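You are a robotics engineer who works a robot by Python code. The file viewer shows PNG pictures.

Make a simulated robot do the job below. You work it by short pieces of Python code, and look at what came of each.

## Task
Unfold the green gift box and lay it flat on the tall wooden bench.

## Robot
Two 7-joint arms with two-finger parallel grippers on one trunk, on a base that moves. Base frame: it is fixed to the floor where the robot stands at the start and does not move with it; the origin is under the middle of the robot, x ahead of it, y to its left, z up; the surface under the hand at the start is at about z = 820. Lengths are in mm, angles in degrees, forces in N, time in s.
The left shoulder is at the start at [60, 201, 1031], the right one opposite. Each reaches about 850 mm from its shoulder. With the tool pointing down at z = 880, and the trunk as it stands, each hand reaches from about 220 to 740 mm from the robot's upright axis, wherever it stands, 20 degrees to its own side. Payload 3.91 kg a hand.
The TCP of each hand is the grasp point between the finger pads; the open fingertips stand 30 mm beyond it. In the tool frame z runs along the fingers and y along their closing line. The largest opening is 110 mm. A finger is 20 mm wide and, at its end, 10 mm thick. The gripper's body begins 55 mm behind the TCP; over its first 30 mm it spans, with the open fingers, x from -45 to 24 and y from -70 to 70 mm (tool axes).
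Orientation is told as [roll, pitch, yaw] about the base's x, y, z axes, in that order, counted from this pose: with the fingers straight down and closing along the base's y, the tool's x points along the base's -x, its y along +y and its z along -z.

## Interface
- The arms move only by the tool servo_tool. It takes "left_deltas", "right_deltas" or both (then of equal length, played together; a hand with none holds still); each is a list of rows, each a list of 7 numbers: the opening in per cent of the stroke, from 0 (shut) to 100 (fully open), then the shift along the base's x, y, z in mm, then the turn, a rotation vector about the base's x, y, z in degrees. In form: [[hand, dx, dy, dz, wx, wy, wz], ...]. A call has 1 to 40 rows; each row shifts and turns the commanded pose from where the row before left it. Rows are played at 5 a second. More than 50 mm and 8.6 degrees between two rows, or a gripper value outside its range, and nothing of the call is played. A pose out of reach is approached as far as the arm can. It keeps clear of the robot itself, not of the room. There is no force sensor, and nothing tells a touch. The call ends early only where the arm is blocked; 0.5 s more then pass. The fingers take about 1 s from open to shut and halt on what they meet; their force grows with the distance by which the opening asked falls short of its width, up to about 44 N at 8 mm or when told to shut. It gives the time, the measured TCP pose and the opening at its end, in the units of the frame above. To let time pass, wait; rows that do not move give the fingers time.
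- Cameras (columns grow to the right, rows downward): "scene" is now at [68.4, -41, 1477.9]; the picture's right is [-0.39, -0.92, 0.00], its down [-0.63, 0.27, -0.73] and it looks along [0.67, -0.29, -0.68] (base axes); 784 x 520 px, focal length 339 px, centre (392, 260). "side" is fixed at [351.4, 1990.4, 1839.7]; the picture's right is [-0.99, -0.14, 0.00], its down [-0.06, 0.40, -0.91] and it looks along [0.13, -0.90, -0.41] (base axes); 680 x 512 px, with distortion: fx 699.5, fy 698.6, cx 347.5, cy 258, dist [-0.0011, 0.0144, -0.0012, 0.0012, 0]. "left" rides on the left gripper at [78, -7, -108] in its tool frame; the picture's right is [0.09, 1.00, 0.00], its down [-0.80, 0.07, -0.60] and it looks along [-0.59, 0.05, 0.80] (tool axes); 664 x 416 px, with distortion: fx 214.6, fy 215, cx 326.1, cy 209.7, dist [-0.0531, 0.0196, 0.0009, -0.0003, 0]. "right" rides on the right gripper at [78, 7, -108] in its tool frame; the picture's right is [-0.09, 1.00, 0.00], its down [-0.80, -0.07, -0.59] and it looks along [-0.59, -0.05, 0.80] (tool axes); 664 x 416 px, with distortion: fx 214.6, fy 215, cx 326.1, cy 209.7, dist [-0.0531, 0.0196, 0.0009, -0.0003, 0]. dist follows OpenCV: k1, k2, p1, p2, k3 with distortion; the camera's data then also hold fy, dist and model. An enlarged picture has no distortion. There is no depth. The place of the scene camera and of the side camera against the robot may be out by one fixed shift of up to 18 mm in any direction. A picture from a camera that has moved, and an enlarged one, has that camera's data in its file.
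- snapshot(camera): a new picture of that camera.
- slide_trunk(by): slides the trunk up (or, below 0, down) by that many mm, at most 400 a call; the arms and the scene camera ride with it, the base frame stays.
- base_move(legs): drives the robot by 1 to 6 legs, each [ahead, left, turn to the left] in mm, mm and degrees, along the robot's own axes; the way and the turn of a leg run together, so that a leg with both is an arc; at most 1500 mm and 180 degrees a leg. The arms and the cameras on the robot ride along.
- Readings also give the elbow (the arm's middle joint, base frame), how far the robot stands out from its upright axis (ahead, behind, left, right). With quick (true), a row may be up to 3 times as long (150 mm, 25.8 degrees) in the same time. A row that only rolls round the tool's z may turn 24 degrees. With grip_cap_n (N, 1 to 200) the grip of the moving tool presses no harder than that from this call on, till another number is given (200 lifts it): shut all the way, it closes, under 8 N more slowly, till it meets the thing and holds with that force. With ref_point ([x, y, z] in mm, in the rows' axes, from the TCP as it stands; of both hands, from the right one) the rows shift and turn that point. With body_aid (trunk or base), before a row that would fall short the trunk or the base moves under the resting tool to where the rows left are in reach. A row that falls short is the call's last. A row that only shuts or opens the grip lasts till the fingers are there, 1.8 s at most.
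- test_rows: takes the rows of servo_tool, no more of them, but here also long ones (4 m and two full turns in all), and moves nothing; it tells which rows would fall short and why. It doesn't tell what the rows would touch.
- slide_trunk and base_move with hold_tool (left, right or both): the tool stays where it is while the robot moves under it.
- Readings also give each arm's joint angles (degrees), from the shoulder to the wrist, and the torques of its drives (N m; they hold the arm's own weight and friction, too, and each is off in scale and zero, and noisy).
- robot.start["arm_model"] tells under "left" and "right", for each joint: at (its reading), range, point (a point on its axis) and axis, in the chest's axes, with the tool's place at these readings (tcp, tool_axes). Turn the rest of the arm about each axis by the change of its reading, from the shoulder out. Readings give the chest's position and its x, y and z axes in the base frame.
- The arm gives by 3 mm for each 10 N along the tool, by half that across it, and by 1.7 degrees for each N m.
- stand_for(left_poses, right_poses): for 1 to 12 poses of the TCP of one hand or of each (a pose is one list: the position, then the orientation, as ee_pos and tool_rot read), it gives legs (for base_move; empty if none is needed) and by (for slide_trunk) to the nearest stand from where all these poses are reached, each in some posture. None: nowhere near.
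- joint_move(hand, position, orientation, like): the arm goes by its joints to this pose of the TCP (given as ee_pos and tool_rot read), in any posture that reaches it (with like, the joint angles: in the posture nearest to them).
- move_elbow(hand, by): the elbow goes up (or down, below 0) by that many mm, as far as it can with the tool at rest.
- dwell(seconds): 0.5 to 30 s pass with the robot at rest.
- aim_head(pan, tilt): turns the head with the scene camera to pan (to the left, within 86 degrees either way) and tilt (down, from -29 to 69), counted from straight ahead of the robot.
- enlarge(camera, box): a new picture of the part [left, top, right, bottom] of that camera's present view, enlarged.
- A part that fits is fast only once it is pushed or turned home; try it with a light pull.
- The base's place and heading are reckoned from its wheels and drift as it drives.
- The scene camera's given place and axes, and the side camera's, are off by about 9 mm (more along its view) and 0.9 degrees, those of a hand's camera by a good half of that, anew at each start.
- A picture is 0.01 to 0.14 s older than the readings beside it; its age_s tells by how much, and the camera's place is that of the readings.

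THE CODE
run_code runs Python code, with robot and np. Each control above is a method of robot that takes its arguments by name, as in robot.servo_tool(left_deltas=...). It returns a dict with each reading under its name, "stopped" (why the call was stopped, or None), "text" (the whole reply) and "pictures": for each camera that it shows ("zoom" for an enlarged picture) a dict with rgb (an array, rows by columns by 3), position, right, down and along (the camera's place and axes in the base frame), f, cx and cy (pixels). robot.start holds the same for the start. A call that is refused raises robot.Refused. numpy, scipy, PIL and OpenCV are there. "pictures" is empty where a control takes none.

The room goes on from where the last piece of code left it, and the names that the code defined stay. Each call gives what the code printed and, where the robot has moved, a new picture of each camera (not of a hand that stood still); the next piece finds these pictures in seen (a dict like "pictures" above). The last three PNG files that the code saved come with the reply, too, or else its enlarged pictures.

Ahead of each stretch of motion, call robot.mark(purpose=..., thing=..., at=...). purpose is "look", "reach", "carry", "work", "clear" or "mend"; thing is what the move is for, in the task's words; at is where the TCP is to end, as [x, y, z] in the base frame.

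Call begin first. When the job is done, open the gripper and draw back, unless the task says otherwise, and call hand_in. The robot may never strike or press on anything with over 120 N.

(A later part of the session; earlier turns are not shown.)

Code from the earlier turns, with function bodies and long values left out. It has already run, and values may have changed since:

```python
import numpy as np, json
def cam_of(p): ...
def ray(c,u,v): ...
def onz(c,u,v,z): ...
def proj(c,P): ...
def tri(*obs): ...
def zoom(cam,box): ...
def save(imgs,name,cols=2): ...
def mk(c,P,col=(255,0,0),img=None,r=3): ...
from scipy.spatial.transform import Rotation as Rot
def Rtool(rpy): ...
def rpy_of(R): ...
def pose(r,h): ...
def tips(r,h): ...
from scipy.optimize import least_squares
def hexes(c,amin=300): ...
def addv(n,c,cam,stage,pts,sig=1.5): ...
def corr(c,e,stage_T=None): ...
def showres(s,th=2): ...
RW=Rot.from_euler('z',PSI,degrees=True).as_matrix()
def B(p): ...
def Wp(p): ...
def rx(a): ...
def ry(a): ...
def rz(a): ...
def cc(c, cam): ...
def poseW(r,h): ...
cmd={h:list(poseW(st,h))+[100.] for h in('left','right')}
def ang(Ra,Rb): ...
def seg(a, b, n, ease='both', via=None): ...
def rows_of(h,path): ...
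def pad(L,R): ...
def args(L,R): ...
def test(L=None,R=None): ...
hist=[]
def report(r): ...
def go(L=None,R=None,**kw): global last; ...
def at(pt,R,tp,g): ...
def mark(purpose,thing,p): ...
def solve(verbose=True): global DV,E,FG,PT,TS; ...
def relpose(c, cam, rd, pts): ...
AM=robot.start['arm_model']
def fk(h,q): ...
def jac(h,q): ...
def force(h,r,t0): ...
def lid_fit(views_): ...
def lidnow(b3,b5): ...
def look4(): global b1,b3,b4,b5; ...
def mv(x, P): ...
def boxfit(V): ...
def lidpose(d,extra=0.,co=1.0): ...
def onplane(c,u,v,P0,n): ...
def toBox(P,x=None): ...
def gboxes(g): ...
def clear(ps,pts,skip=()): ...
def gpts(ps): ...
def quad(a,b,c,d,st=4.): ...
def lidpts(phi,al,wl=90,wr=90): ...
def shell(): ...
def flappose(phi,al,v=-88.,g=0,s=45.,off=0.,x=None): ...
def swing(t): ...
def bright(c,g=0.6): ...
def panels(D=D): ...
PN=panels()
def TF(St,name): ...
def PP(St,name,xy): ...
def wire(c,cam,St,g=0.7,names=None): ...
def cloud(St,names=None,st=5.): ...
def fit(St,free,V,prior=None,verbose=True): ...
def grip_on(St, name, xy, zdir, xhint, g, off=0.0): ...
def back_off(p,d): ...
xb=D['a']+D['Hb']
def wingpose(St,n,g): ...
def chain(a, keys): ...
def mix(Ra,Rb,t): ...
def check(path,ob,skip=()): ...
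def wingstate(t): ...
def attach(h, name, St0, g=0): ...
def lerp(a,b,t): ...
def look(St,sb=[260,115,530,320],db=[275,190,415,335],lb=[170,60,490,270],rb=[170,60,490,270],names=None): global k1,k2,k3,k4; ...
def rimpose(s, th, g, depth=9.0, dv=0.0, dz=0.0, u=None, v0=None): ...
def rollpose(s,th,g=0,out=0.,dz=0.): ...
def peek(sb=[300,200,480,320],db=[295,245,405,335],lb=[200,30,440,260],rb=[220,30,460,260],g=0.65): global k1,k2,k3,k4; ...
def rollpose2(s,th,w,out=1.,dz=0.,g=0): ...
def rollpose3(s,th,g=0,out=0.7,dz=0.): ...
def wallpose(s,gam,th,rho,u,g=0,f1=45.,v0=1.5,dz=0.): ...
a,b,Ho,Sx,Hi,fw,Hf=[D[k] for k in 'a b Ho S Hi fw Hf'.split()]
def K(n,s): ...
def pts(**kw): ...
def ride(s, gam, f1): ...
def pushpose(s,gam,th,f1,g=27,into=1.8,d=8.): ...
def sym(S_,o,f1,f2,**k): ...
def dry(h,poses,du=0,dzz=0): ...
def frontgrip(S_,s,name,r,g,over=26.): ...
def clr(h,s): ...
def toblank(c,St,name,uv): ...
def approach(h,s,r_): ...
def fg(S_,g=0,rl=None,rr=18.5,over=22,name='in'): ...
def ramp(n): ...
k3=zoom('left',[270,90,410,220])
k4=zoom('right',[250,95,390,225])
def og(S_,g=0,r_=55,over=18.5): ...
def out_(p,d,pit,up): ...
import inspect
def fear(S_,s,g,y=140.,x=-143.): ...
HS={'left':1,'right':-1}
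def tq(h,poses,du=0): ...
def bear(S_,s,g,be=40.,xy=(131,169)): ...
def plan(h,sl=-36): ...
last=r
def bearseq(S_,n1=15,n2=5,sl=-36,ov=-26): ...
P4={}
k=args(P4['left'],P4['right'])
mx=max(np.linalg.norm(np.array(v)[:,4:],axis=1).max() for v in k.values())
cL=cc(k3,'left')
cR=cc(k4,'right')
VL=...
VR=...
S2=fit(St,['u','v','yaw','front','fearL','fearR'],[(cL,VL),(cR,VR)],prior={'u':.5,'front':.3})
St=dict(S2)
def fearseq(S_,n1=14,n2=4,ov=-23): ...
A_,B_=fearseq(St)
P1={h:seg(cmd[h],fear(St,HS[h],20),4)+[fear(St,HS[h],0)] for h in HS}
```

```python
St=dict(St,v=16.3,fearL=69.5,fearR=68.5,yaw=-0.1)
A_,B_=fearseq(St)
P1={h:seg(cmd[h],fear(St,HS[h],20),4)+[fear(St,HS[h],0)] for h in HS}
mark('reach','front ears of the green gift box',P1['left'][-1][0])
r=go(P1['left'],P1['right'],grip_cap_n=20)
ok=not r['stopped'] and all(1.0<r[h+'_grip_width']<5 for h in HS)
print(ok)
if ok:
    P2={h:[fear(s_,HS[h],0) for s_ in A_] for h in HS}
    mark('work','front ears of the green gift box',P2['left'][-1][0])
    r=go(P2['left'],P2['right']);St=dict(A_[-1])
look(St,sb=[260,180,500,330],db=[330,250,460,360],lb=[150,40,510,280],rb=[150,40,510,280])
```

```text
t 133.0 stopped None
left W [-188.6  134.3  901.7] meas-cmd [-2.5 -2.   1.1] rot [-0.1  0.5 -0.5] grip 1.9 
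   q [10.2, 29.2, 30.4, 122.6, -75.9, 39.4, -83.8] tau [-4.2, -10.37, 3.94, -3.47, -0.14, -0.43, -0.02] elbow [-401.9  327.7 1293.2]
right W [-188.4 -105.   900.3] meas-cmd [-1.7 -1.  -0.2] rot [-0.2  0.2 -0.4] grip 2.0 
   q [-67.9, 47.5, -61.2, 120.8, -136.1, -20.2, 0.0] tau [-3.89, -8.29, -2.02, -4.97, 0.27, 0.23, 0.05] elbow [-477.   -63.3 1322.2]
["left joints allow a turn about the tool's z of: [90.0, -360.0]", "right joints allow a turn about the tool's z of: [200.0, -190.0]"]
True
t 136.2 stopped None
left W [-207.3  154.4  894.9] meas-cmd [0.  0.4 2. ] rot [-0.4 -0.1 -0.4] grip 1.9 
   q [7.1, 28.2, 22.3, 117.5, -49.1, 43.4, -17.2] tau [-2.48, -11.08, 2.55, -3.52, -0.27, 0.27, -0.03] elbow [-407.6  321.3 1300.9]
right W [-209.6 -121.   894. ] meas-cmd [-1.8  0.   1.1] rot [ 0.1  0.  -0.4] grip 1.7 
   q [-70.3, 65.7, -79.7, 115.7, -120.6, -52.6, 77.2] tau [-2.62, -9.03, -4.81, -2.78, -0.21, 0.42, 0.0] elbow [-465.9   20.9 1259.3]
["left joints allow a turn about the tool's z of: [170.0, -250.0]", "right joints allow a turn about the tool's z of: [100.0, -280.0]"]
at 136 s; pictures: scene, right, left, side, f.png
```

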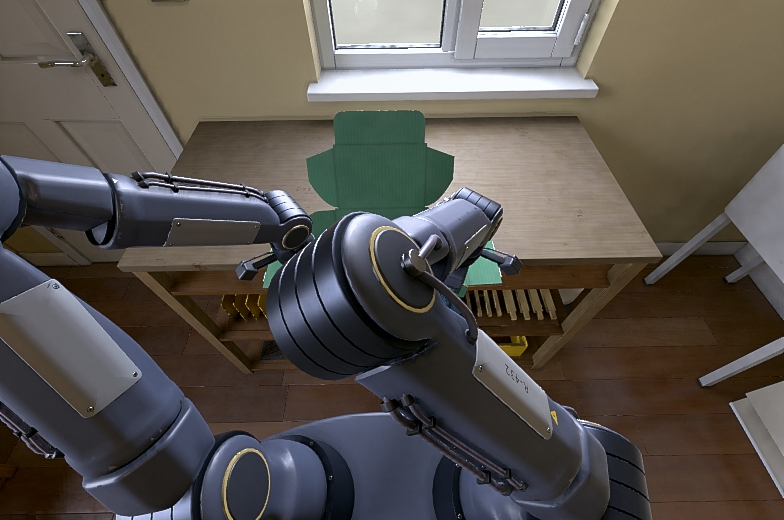

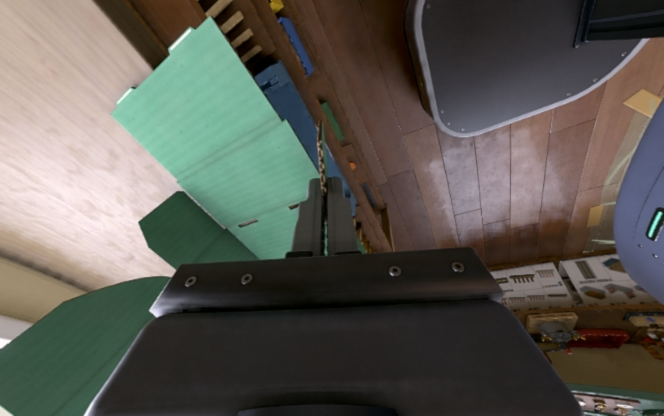

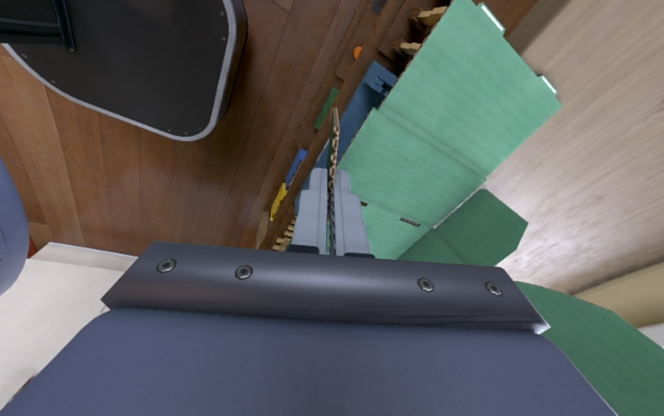

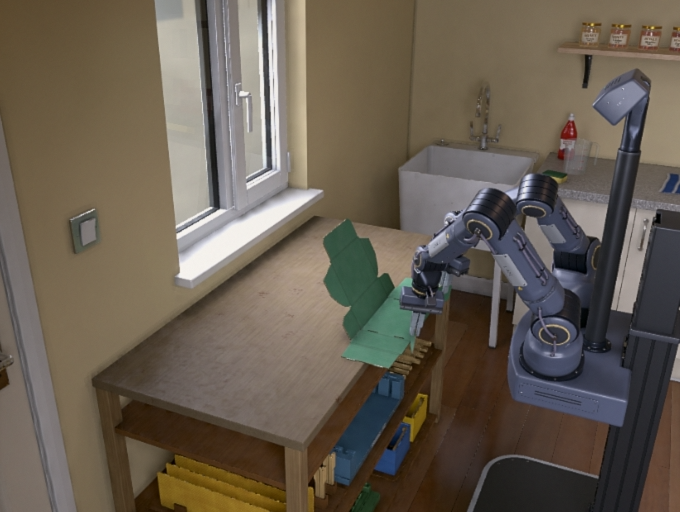

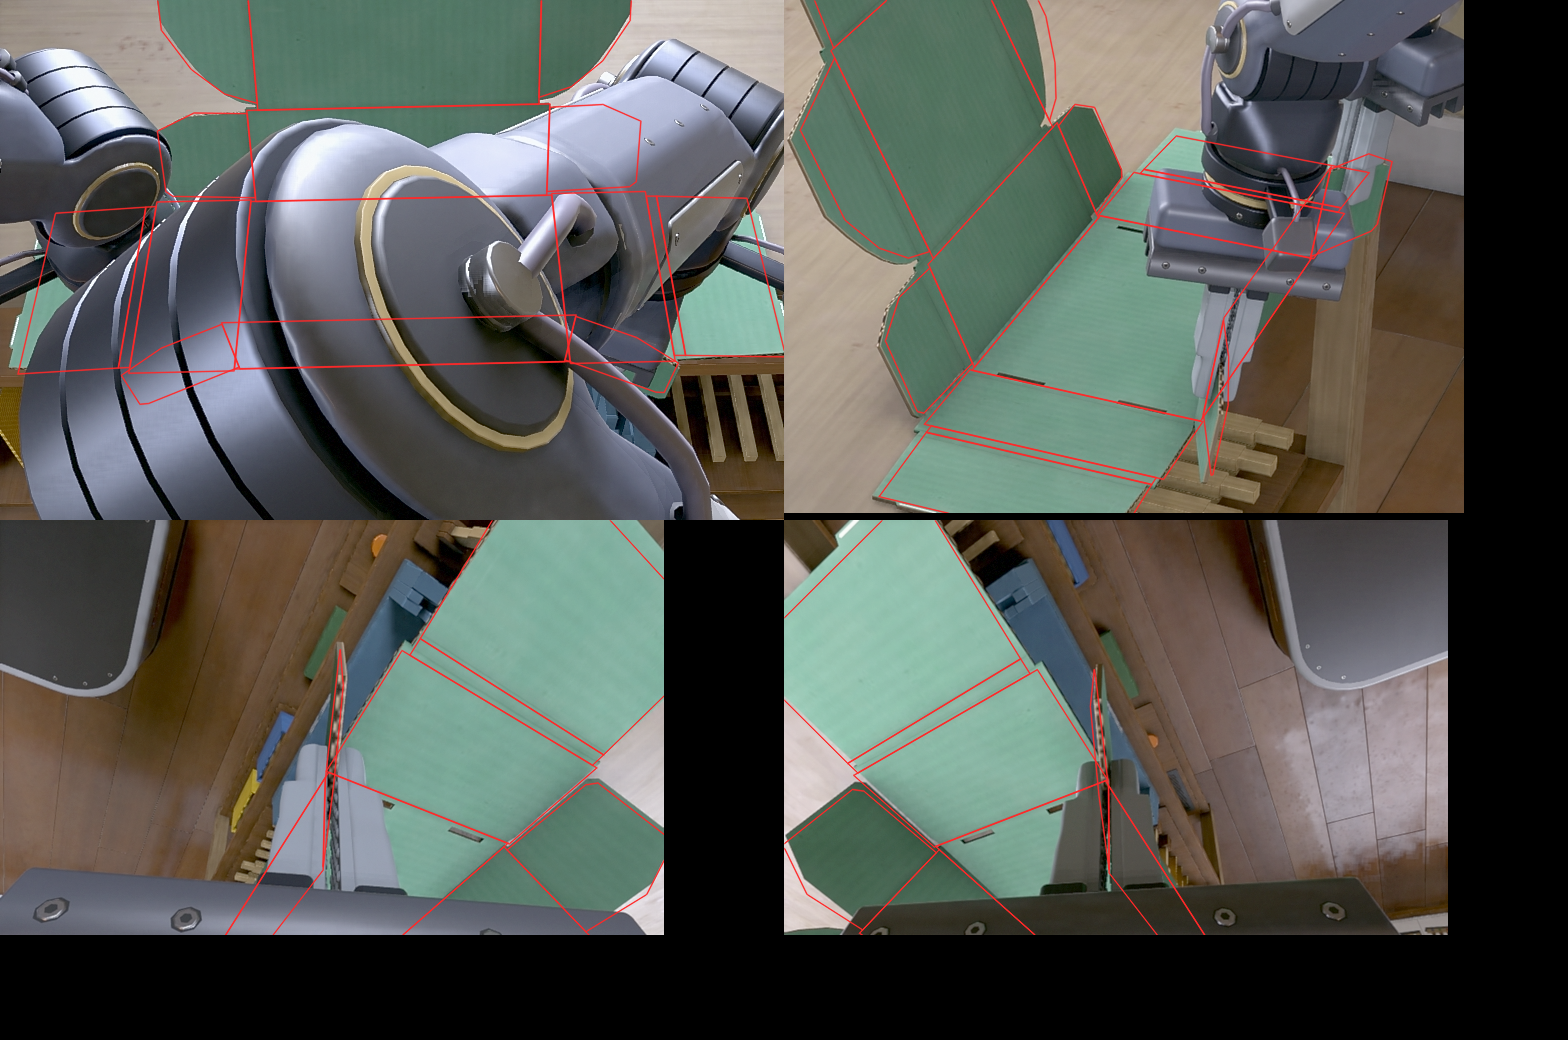

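```python
def chestW(r=None):
    r=r or last;return Wp(np.array(r['chest position'],float)),RW.T@np.array(r['chest axes'],float).T
def fkW(h,q):
    p,R,pt,ax=fk(h,q);c0,C=chestW();return C@p+c0,C@R,pt@C.T+c0
for h in HS:
    p,R,pt=fkW(h,last[h+'_joint angles']);print(p,poseW(last,h)[0],pt[3],Rot.from_matrix(R@poseW(last,h)[1].T).as_rotvec(degrees=True))
def ik(h,ps,q0,w=0.02):
    rg=np.array(AM[h]['range'])
    def f(q):
        p,R,_=fkW(h,q);return np.r_[p-ps[0],Rot.from_matrix(R@ps[1].T).as_rotvec(degrees=True)*3,w*(q-np.array(q0))]
    s=least_squares(f,np.clip(q0,rg[:,0]+1,rg[:,1]-1),bounds=(rg[:,0],rg[:,1]));return s.x,np.abs(s.fun[:6]).max()
Sn=dict(B_[-1],fearL=-2,fearR=-2,front=67)
Rp=fear(Sn,-1,0)[1]
st=back_off(fear(Sn,-1,18),50)
qs,e=ik('right',st,last['right_joint angles']);print(qs,e)
ob=cloud(Sn)
tipT=PP(Sn,'back',(a+55,-70));print('contact',tipT)
for tip in([-70,-55,900],[-90,-70,930],[-100,-100,950]):
  for q0 in([-9,39,15,98,-39,61,-44],[-20,39,0,105,-20,50,-30],[-35,39,-20,105,5,50,-60],[10,39,35,105,-60,60,-30]):
    en=at(tip,Rp,(0,0,28),0);qe,e=ik('right',en,q0)
    T=[fkW('right',qs+(qe-qs)*t) for t in np.linspace(0,1,11)]
    print(tip,np.round(qe),round(e,1),'elbow',np.round(T[-1][2][3]),'clear',min(clear([p,R,10],ob)[0] for p,R,_ in T),'mid',np.round(T[5][0]),np.round(T[5][1][:,2],2),'elb',np.round(T[5][2][3]))
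```

```text
[-209.2  155.2  893.7] [-207.3  154.4  894.9] [-405.9  322.9 1300.5] [ 0.1 -0.1 -0. ]
[-210.8 -120.3  894.2] [-209.6 -121.   894. ] [-463.6   24.7 1257.8] [0.2 0.  0.1]
[ -84.2   53.9  -83.9  128.5 -119.2  -34.3   53. ] 0.009165584997522541
contact [-15.4 -53.9 874.7]
[-70, -55, 900] [-16.  42.  10.  94. -53.  42. -30.] 0.0 elbow [-354. -231. 1286.] clear 5.5 mid [-106.  -64.  889.] [ 0.6  0.  -0.8] elb [-407.  -98. 1307.]
[-70, -55, 900] [-26.  41.  -5.  94. -41.  36. -38.] 0.0 elbow [-369. -195. 1300.] clear 16.3 mid [-96. -72. 914.] [ 0.6  0.  -0.8] elb [-426.  -86. 1312.]
[-70, -55, 900] [-44.  45. -31.  94. -10.  30. -61.] 0.0 elbow [-395. -126. 1308.] clear 22.5 mid [-81. -91. 958.] [ 0.7 -0.  -0.7] elb [-455.  -58. 1313.]
[-70, -55, 900] [  1.  46.  34.  94. -70.  53. -22.] 0.0 elbow [-327. -284. 1247.] clear -17.5 mid [-124.  -48.  846.] [ 0.5  0.  -0.8] elb [-376. -113. 1291.]
[-90, -70, 930] [-14.  35.  12.  98. -52.  44. -32.] 0.0 elbow [-380. -250. 1303.] clear 8.5 mid [-113.  -70.  897.] [ 0.6  0.  -0.8] elb [-414. -114. 1315.]
[-90, -70, 930] [-26.  35.  -4.  98. -40.  39. -39.] 0.0 elbow [-395. -217. 1317.] clear 14.6 mid [-104.  -79.  922.] [ 0.6  0.  -0.8] elb [-433. -101. 1321.]
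[-90, -70, 930] [-46.  39. -32.  98. -12.  33. -60.] 0.0 elbow [-422. -148. 1327.] clear 22.5 mid [-90. -99. 968.] [ 0.7 -0.1 -0.7] elb [-465.  -72. 1323.]
[-90, -70, 930] [  3.  40.  36.  98. -67.  55. -24.] 0.0 elbow [-353. -299. 1267.] clear -18.3 mid [-131.  -54.  856.] [ 0.5  0.  -0.8] elb [-382. -128. 1300.]
[-100, -100, 950] [-11.  30.  13. 101. -49.  45. -37.] 0.0 elbow [-405. -272. 1314.] clear 7.4 mid [-117.  -84.  903.] [ 0.6  0.  -0.8] elb [-416. -130. 1321.]
[-100, -100, 950] [-23.  29.  -2. 101. -39.  41. -43.] 0.0 elbow [-417. -242. 1326.] clear 13.6 mid [-108.  -93.  927.] [ 0.6  0.  -0.8] elb [-435. -118. 1327.]
[-100, -100, 950] [-44.  33. -32. 101. -15.  35. -62.] 0.0 elbow [-438. -177. 1338.] clear 22.5 mid [ -95. -113.  973.] [ 0.7 -0.1 -0.7] elb [-468.  -88. 1330.]
[-100, -100, 950] [  7.  35.  38. 101. -63.  55. -28.] 0.0 elbow [-380. -319. 1281.] clear -11.6 mid [-134.  -66.  862.] [ 0.5  0.1 -0.8] elb [-384. -146. 1305.]
at 136 s; pictures: none, as the robot has not moved
```

```python
UE=-113.5
def fwall(S_,g,y=28.,x=-143.): return grip_on(S_,'front',(x,y),(1,0),(0,1),g)
def bent(S_,ang,phi):
    # back wall flat on the bench, base swung down by ang about the back crease, front wall at phi from level
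    cu=S_['u']+a
    return dict(S_,pitch=-ang,u=cu-a*np.cos(np.radians(ang)),dz=S_['dz']-a*np.sin(np.radians(ang)),back=-ang,front=phi+ang)
Sflat=dict(Sn,u=UE-7-a,back=0,dz=0,front=67)
Sov=bent(Sflat,24,63)
print(PP(Sov,'back',[(a,0),(xb,0)]),PP(Sov,'front',[(-a,0),(-a-Hf,0)]))
Sfr=dict(Sflat,u=UE-7+a)
Rv=mix(fwall(Sfr,0)[1],fwall(dict(Sfr,front=90),0)[1],1)
Lk=[fear(B_[-1],1,0),fwall(Sn,20),fwall(Sflat,0),fwall(Sov,0),fwall(Sflat,0),fwall(Sfr,0),at([-185,44,803],Rv,(0,0,28),40),at([-205,16,824],Rv,(0,0,28),0),at([-80,16,824],Rv,(0,0,28),0)]
print(tq('left',Lk));print([np.round(p[0]) for p in Lk],Rv)
```

```text
[[-120.5   16.2  825. ]
 [ -49.    16.1  825. ]] [[-254.2   16.4  765.5]
 [-286.5   16.5  828.7]]
every row is in reach
[array([-210.,  156.,  891.]), array([-213.,   44.,  890.]), array([-294.,   44.,  889.]), array([-286.,   44.,  828.]), array([-294.,   44.,  889.]), array([-148.,   44.,  889.]), array([-185.,   44.,  831.]), array([-205.,   16.,  852.]), array([-80.,  16., 852.])] [[ 0.  1.  0.]
 [ 1. -0. -0.]
 [-0.  0. -1.]]
at 136 s; pictures: scene, side
```

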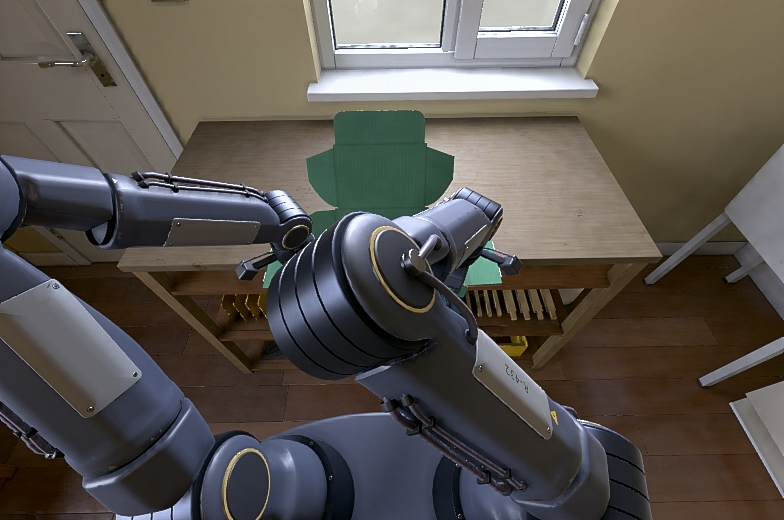

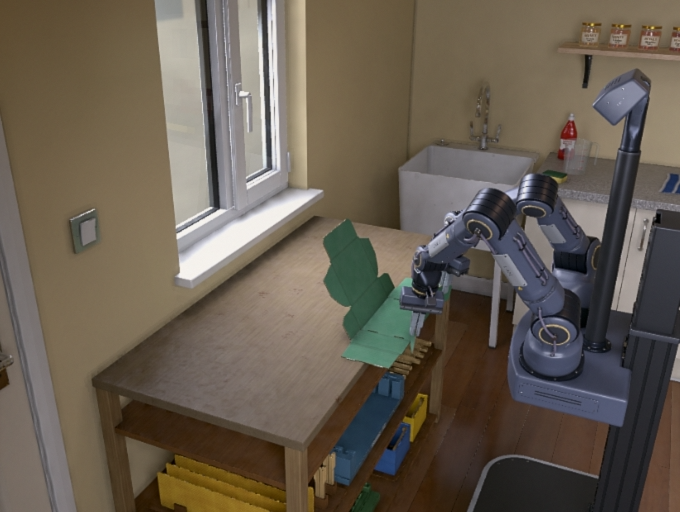

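```python
Sb=dict(A_[-1],front=68,fearL=-2,fearR=-2,dz=0.3)
B_=[lerp(A_[-1],Sb,t) for t in ramp(5)]
P3={h:[fear(s_,HS[h],0) for s_ in B_]+[fear(Sb,HS[h],22)] for h in HS}
mark('work','front ears of the green gift box',P3['left'][-1][0])
r=go(P3['left'],P3['right']);St=dict(Sb,dz=0,front=67)
look(St,sb=[260,130,500,300],db=[330,250,460,360],lb=[210,60,450,270],rb=[210,60,450,270])
```

```text
t 138.0 stopped None
left W [-214.   156.4  891.6] meas-cmd [-1.2 -0.1  2. ] rot [-0.5  0.3 -0.5] grip 24.0 
   q [3.0, 24.2, 17.2, 128.4, -74.9, 30.5, -12.8] tau [-3.09, -9.45, 2.56, -3.52, -0.15, -0.05, -0.09] elbow [-428.8  316.4 1316.2]
right W [-214.5 -124.4  889.9] meas-cmd [-1.3 -0.9  0.3] rot [ 0.4  0.3 -0.1] grip 24.0 
   q [-73.0, 55.0, -72.1, 126.8, -109.6, -27.9, 44.6] tau [-2.61, -8.65, -2.78, -3.5, 0.24, 0.23, -0.02] elbow [-488.1  -17.1 1300.2]
["left joints allow a turn about the tool's z of: [160.0, -300.0]", "right joints allow a turn about the tool's z of: [130.0, -260.0]"]
at 138 s; pictures: scene, right, left, side, f.png
```

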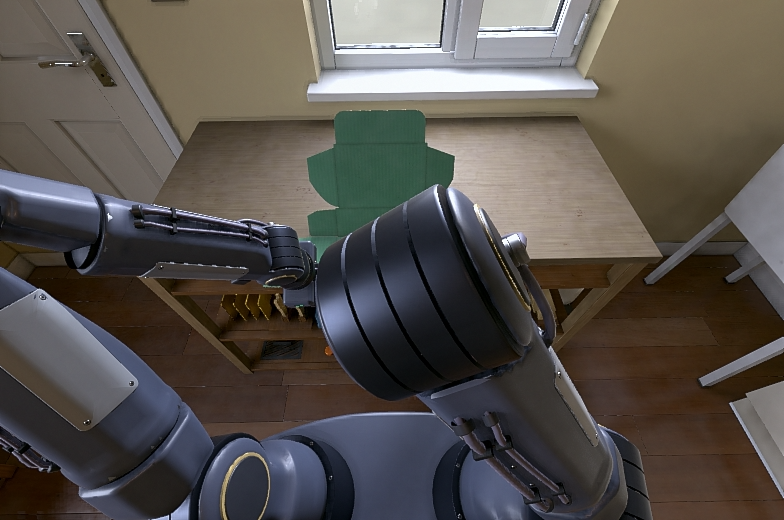

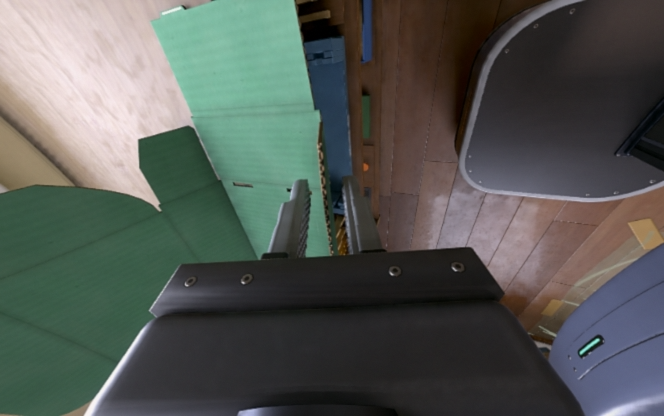

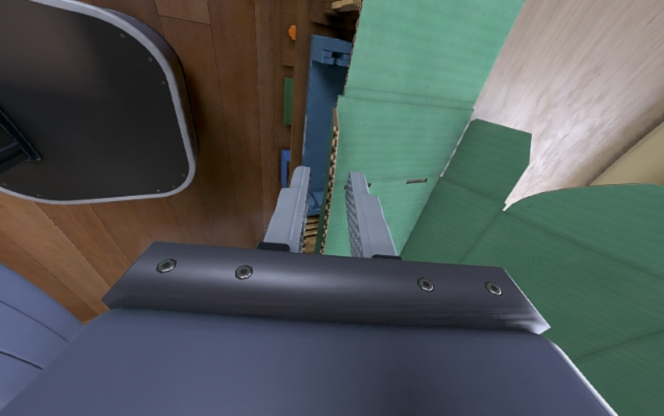

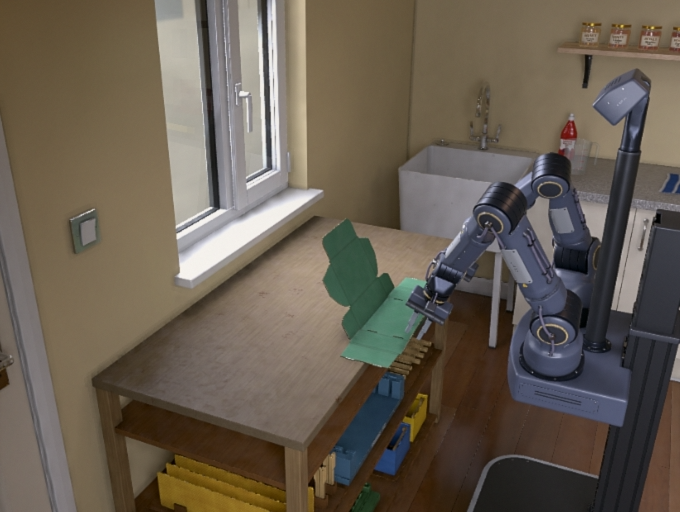

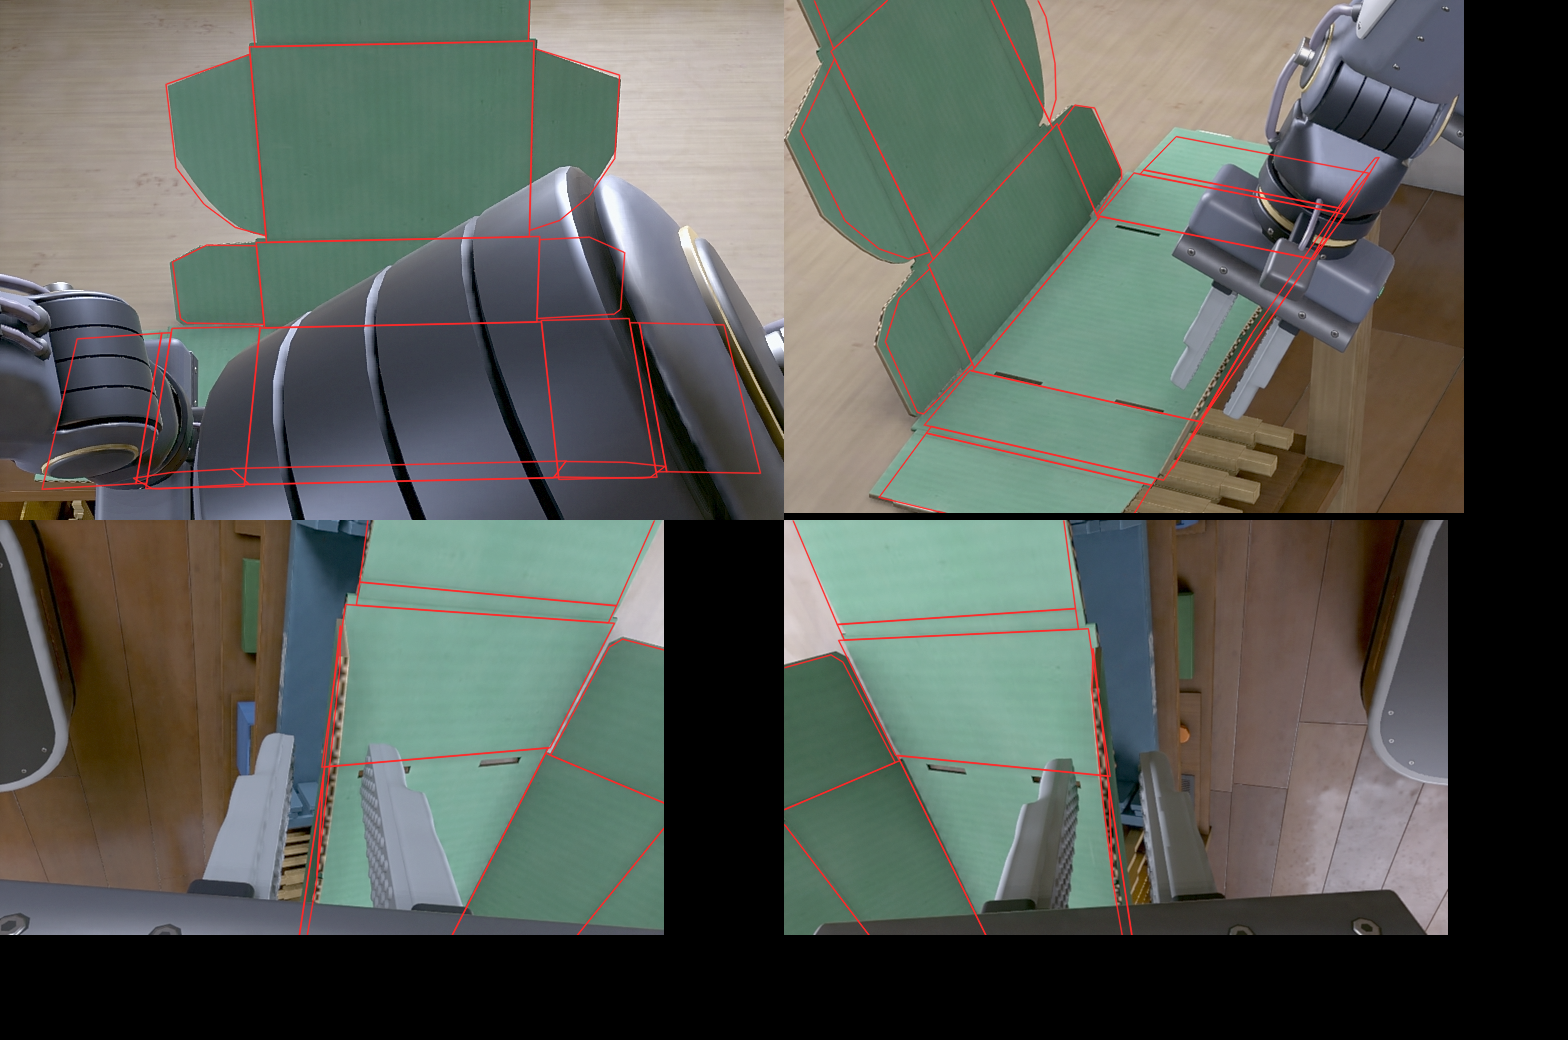

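```python
St=dict(St,front=68)
PL=seg(cmd['left'],fwall(St,18),6)+[fwall(St,0)]
up=back_off(cmd['right'],72);up[0]=up[0]+[0,0,0]
PR=seg(cmd['right'],up,5);PR=PR+[[up[0],up[1],10],[up[0],up[1],0]]
check(PL[:-1],cloud(St));check(PR,cloud(St))
t=robot.test_rows(**args(PL,PR))['text'];print(t)
if t.startswith('every row'):
    mark('reach','front wall of the green gift box',PL[-1][0])
    r=go(PL,PR,grip_cap_n=40)
    qs=np.array(last['right_joint angles']);ob=np.vstack([cloud(St),gpts(cmd['left'])])
    print('contact',PP(St,'back',(a+53,-10)))
    for tip in([-75,-15,925],[-70,-10,905],[-85,-30,935]):
      for q0 in([-32,39,-10,102,-35,38,-40],[-44,39,-28,98,-15,33,-58]):
        en=at(tip,cmd['right'][1],(0,0,28),0);qe,e=ik('right',en,q0)
        T=[fkW('right',qs+(qe-qs)*t) for t in np.linspace(0,1,11)]
        print(tip,np.round(qe),round(e,1),'elbow',np.round(T[-1][2][3]),'clear',min(clear([p,R,0],ob)[0] for p,R,_ in T),'mid',np.round(T[5][0]),'zmin',round(min(t[0][2] for t in T)))
```

```text
[(11.6, 'mid+'), (10.7, 'tip+'), (10.4, 'mid+'), (10.2, 'tip+'), (10.0, 'tip+'), (9.9, 'tip+')] zmin 854
[(12.0, 'tip+'), (12.0, 'tip+'), (20.8, 'tip+'), (35.2, 'tip+'), (45.7, 'tip+'), (44.4, 'tip+'), (44.1, 'tip+')] zmin 864
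every row is in reach
t 141.1 stopped None
left W [-212.    43.3  891.6] meas-cmd [-0.1 -1.2  1.9] rot [ 0.1  0.4 -0.2] grip 2.3 
   q [-12.5, 36.4, 21.9, 120.4, -74.6, 42.0, 1.1] tau [-3.84, -11.6, 2.95, -3.4, -0.27, 0.04, -0.03] elbow [-368.1  255.4 1297.4]
right W [-240.4 -124.3  957.4] meas-cmd [-0.3 -0.8  1. ] rot [ 0.5  0.4 -0.1] grip 0.0 
   q [-88.5, 54.5, -90.2, 127.5, -124.2, -40.7, 57.0] tau [-2.5, -6.25, -3.58, -4.85, 0.1, 0.25, 0.0] elbow [-562.1  -10.7 1306.6]
["left joints allow a turn about the tool's z of: [170.0, -240.0]", "right joints allow a turn about the tool's z of: [130.0, -260.0]"]
contact [-16.2   6.1 872.6]
[-75, -15, 925] [-34.  43.  -8.  90. -33.  42. -40.] 0.0 elbow [-379. -168. 1305.] clear 3.1 mid [-78. -51. 952.] zmin 944
[-75, -15, 925] [-46.  45. -27.  90. -13.  38. -54.] 0.0 elbow [-402. -120. 1310.] clear 8.9 mid [-68. -65. 987.] zmin 951
[-70, -10, 905] [-33.  45.  -9.  89. -34.  39. -39.] 0.0 elbow [-368. -159. 1296.] clear -1.6 mid [-78. -48. 944.] zmin 927
[-70, -10, 905] [-45.  48. -27.  89. -13.  35. -54.] 0.0 elbow [-391. -111. 1301.] clear 3.9 mid [-67. -62. 979.] zmin 931
[-85, -30, 935] [-33.  39.  -8.  93. -34.  42. -41.] 0.0 elbow [-391. -181. 1314.] clear 7.2 mid [-84. -59. 953.] zmin 950
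[-85, -30, 935] [-46.  42. -28.  93. -14.  38. -55.] 0.0 elbow [-413. -133. 1320.] clear 11.2 mid [-75. -73. 989.] zmin 958
at 141 s; pictures: scene, right, left, side
```

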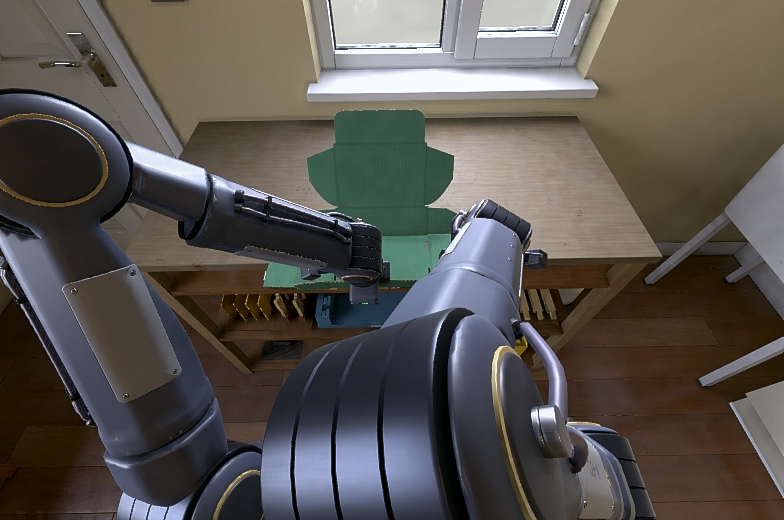

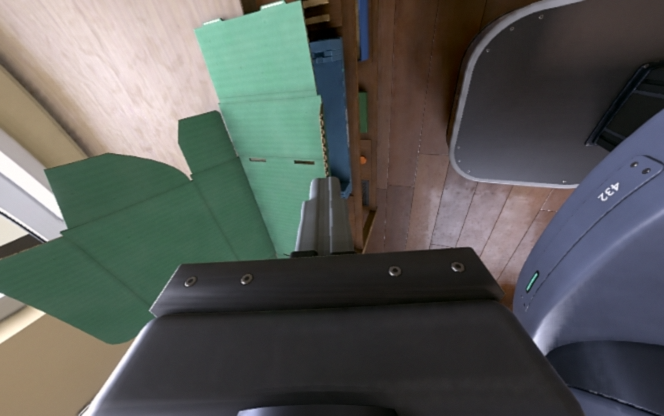

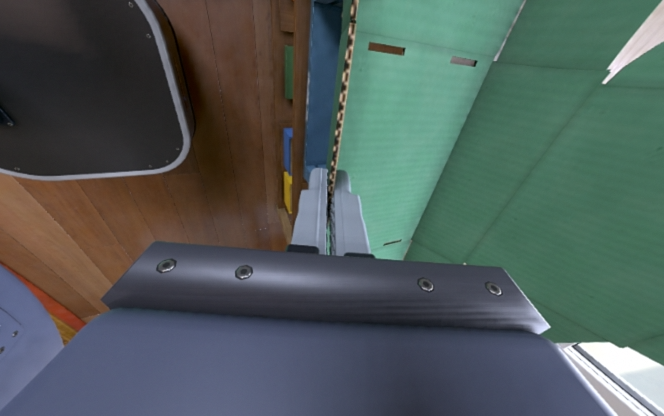

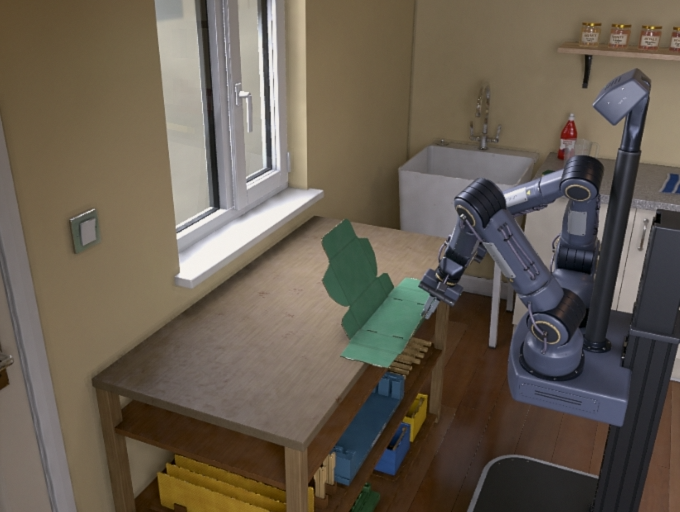

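```python
obB=cloud(St);obL=gpts(cmd['left'])
for tip in([-85,-55,930],[-100,-70,935],[-110,-85,940]):
  for q0 in([-30,39,-8,102,-35,38,-40],[-38,39,-18,100,-25,35,-50],[-46,39,-28,98,-15,33,-58]):
    en=at(tip,cmd['right'][1],(0,0,28),0);qe,e=ik('right',en,q0)
    T=[fkW('right',qs+(qe-qs)*t) for t in np.linspace(0,1,15)]
    print(tip,np.round(qe),'elbow',np.round(T[-1][2][3]),'box',min(clear([p,R,0],obB) for p,R,_ in T),'L',min(clear([p,R,0],obL) for p,R,_ in T),'mid',np.round(T[7][0]))
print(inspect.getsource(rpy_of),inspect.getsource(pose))
```

```text
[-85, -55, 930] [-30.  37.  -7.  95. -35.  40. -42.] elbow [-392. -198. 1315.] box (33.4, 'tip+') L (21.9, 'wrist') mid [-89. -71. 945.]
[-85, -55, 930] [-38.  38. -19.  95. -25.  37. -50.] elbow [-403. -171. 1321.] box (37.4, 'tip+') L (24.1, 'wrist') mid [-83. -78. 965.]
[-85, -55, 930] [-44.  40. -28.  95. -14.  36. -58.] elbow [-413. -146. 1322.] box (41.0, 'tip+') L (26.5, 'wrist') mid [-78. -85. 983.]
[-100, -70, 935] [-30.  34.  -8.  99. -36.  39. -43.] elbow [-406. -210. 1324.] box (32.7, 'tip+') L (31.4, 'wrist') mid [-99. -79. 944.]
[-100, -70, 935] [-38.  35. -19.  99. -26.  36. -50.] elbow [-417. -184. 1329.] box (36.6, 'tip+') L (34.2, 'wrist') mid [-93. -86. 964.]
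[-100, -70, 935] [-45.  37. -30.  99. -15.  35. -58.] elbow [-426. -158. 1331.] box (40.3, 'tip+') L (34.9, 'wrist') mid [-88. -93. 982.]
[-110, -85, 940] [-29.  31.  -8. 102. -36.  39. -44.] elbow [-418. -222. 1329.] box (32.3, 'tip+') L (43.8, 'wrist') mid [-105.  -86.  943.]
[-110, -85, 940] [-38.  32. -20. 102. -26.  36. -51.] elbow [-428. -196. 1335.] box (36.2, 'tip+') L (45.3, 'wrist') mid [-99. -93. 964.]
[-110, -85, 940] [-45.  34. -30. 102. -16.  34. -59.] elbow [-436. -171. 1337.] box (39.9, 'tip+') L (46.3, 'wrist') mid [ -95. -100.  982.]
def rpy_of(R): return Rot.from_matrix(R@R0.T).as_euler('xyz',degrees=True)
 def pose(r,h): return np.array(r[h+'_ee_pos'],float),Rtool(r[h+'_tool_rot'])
at 141 s; pictures: none, as the robot has not moved
```

```python
print(rpy_of(RW@cmd['right'][1]),last['right_tool_rot'])
en=at([-100,-70,935],cmd['right'][1],(0,0,28),0);qe,e=ik('right',en,[-38,39,-18,100,-25,35,-50])
def pushback(S_,tau,r_=53.,y=-45.,off=1.6):
    R=fear(dict(S_,front=90-tau,fearR=0,pitch=0),-1,0)[1]
    sy=np.sign(R[0,1])
    return at(PP(S_,'back',(a+r_,y))+off*TF(S_,'back')[0][:,2],R,(0,10*sy,28),0)
mark('reach','back wall of the green gift box',pushback(St,23)[0])
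r=robot.joint_move(hand='right',position=[float(x) for x in B(en[0])],orientation=[float(x) for x in rpy_of(RW@en[1])],like=[float(x) for x in qe])
cmd['right']=en;last=r;hist.append(r);report(r)
look(St,sb=[260,130,500,300],db=[310,210,460,360],lb=[150,0,600,330],rb=[60,0,510,330])
```

```text
[-22.   -0.7  72.2] [-21.6, -1.2, 72.1]
t 143.7 stopped None
left W [-212.    43.   891.7] meas-cmd [-0.1 -1.5  2. ] rot [ 0.1  0.4 -0.2] grip 2.3 
   q [-12.6, 36.3, 21.9, 120.5, -74.7, 42.0, 1.3] tau [-3.75, -11.52, 3.01, -3.37, -0.28, -0.1, -0.07] elbow [-373.   251.3 1300.3]
right W [-111.1  -69.8  961. ] meas-cmd [-0.6  0.2  0. ] rot [-0.2  0.1 -0. ] grip 0.0 
   q [-36.7, 34.7, -17.2, 99.2, -28.1, 37.1, -47.9] tau [-3.57, -11.17, 1.06, -5.72, -0.09, -0.3, -0.06] elbow [-416.5 -190.  1326.8]
at 144 s; pictures: scene, right, side, f.png
```

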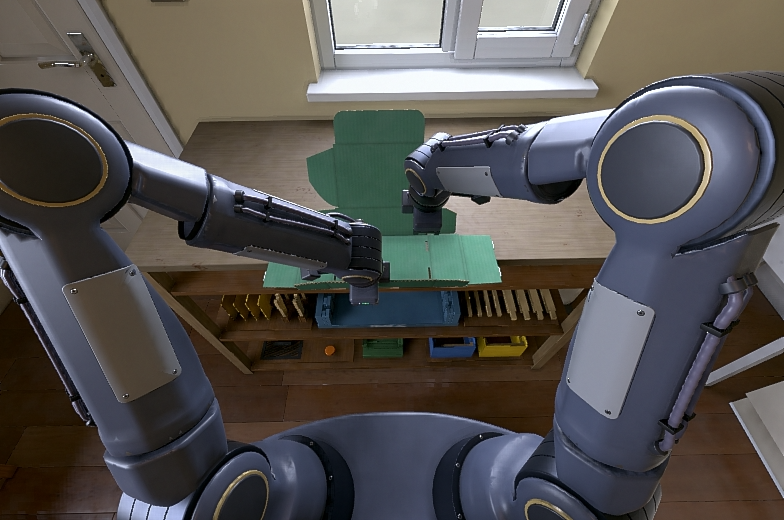

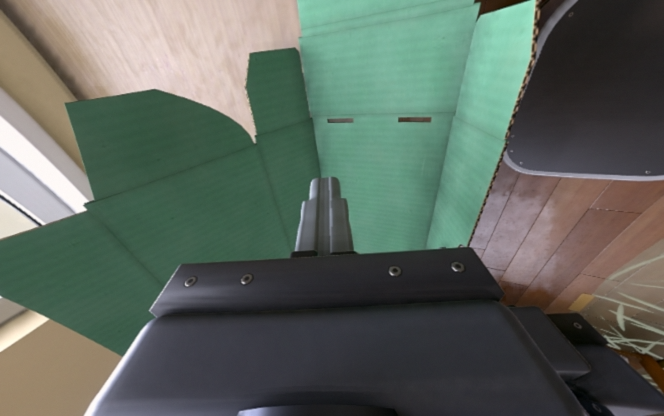

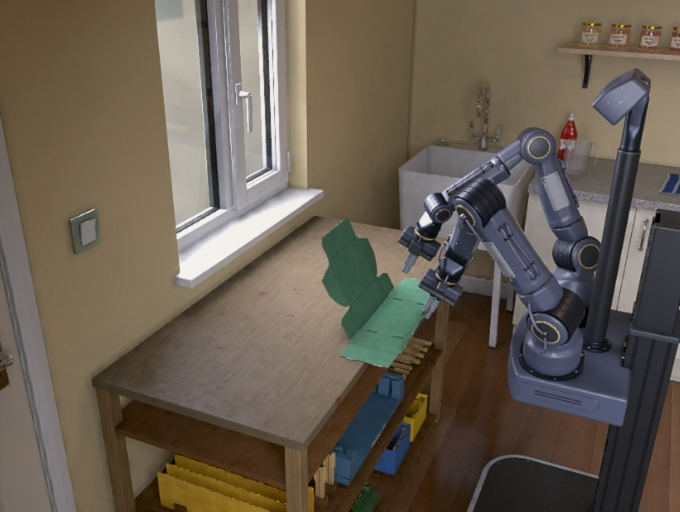

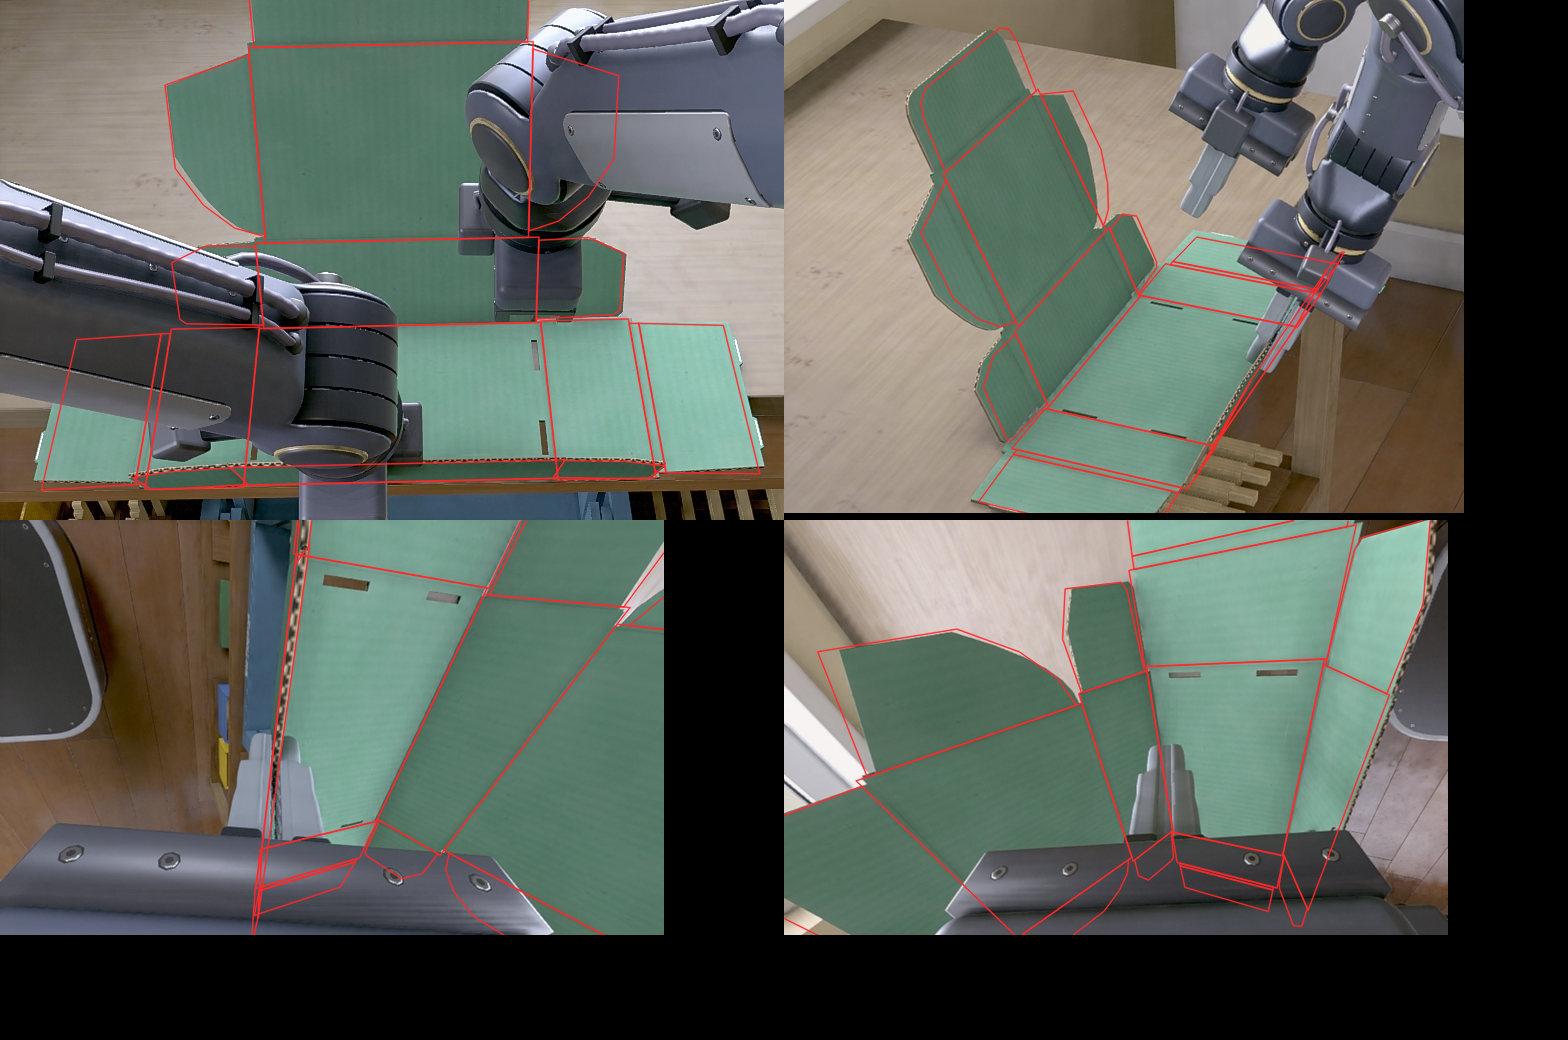

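```python
Sflat=dict(St,u=UE-7-a,back=0,dz=0)
c0=pushback(St,23)
PRa=seg(cmd['right'],c0,5,ease='in',via=[c0[0]+[-45,-8,25]])
ts=ramp(11);SS=[lerp(St,dict(Sflat,back=3),t) for t in ts]
PRb=[pushback(s_,23*(1-t)) for s_,t in zip(SS,ts)]
PLb=[fwall(s_,0) for s_ in SS]
pin=pushback(Sflat,0,off=1.6-4.0);PRb+=[pin];PLb+=[PLb[-1]]
print(pin[0],pin[1])
print([clear(p,cloud(St,['front','lid','fearR','wingR']))[0] for p in PRa],[clear(p,cloud(s_,['front','lid','fearR','wingR']))[0] for p,s_ in zip(PRb,SS)])
print([clear(p,gpts(cmd['left']))[0] for p in PRa],[clear(p,gpts(q))[0] for p,q in zip(PRb,PLb)])
Sov=bent(Sflat,24,64)
t=robot.test_rows(**args([cmd['left']]*5+PLb+[fwall(Sov,0)],PRa+PRb+[pin]))['text'];print(t)
test([cmd['left']]*5+PLb,PRa+PRb)
```

```text
[-77.6 -28.9 850.6] [[-0. -1.  0.]
 [-1.  0. -0.]
 [-0. -0. -1.]]
[83.1, 68.3, 50.9, 31.8, 15.0] [15.4, 16.0, 16.6, 17.1, 17.6, 17.9, 18.2, 18.4, 18.5, 18.6, 18.6]
[42.2, 36.2, 34.7, 31.1, 33.1] [36.4, 43.6, 51.3, 59.0, 66.7, 74.2, 81.5, 88.4, 95.0, 101.2, 104.1, 104.3]
every row is in reach
left_deltas 17 max step 8.1 0.0
right_deltas 17 max step 27.4 2.3
every row is in reach
at 144 s; pictures: scene, side
```

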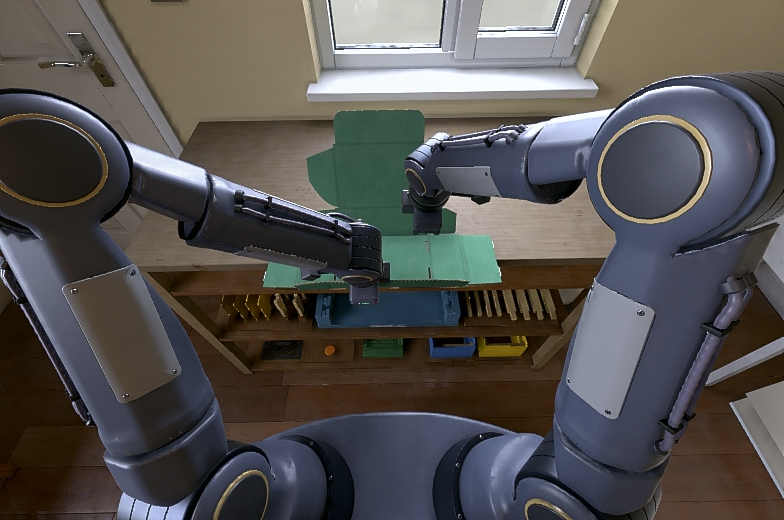

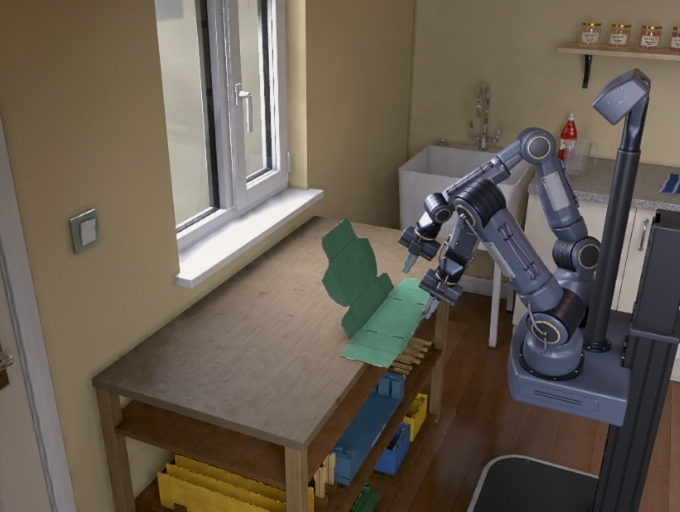

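```python
t0R=np.array(last['right_joint torques'])
mark('work','back wall and lid of the green gift box',pin[0])
r=go([cmd['left']]*5+PLb,PRa+PRb);St=dict(Sflat)
look(St,sb=[260,150,500,330],db=[300,235,480,370],lb=[150,0,600,330],rb=[160,40,500,300])
```

```text
t 147.7 stopped None
left W [-294.6   44.   890.2] meas-cmd [-1.6 -0.4  0.5] rot [0.  0.2 0.1] grip 2.3 
   q [-19.9, 31.7, 23.4, 133.7, -77.9, 42.3, 17.8] tau [-3.15, -8.73, 2.39, -2.99, -0.12, 0.0, -0.15] elbow [-400.8  242.9 1317.8]
right W [-76.9 -28.7 852.3] meas-cmd [0.7 0.2 1.7] rot [-0.  -0.1  0.1] grip 0.0 
   q [-23.3, 58.5, -6.0, 73.7, -16.7, 55.8, -60.3] tau [-5.26, -13.59, 0.92, -4.36, 0.13, -0.01, -0.02] elbow [-302.9 -157.2 1231.8]
["left joints allow a turn about the tool's z of: [190.0, -160.0]", "right joints allow a turn about the tool's z of: [270.0, -130.0]"]
at 148 s; pictures: scene, right, left, side, f.png
```

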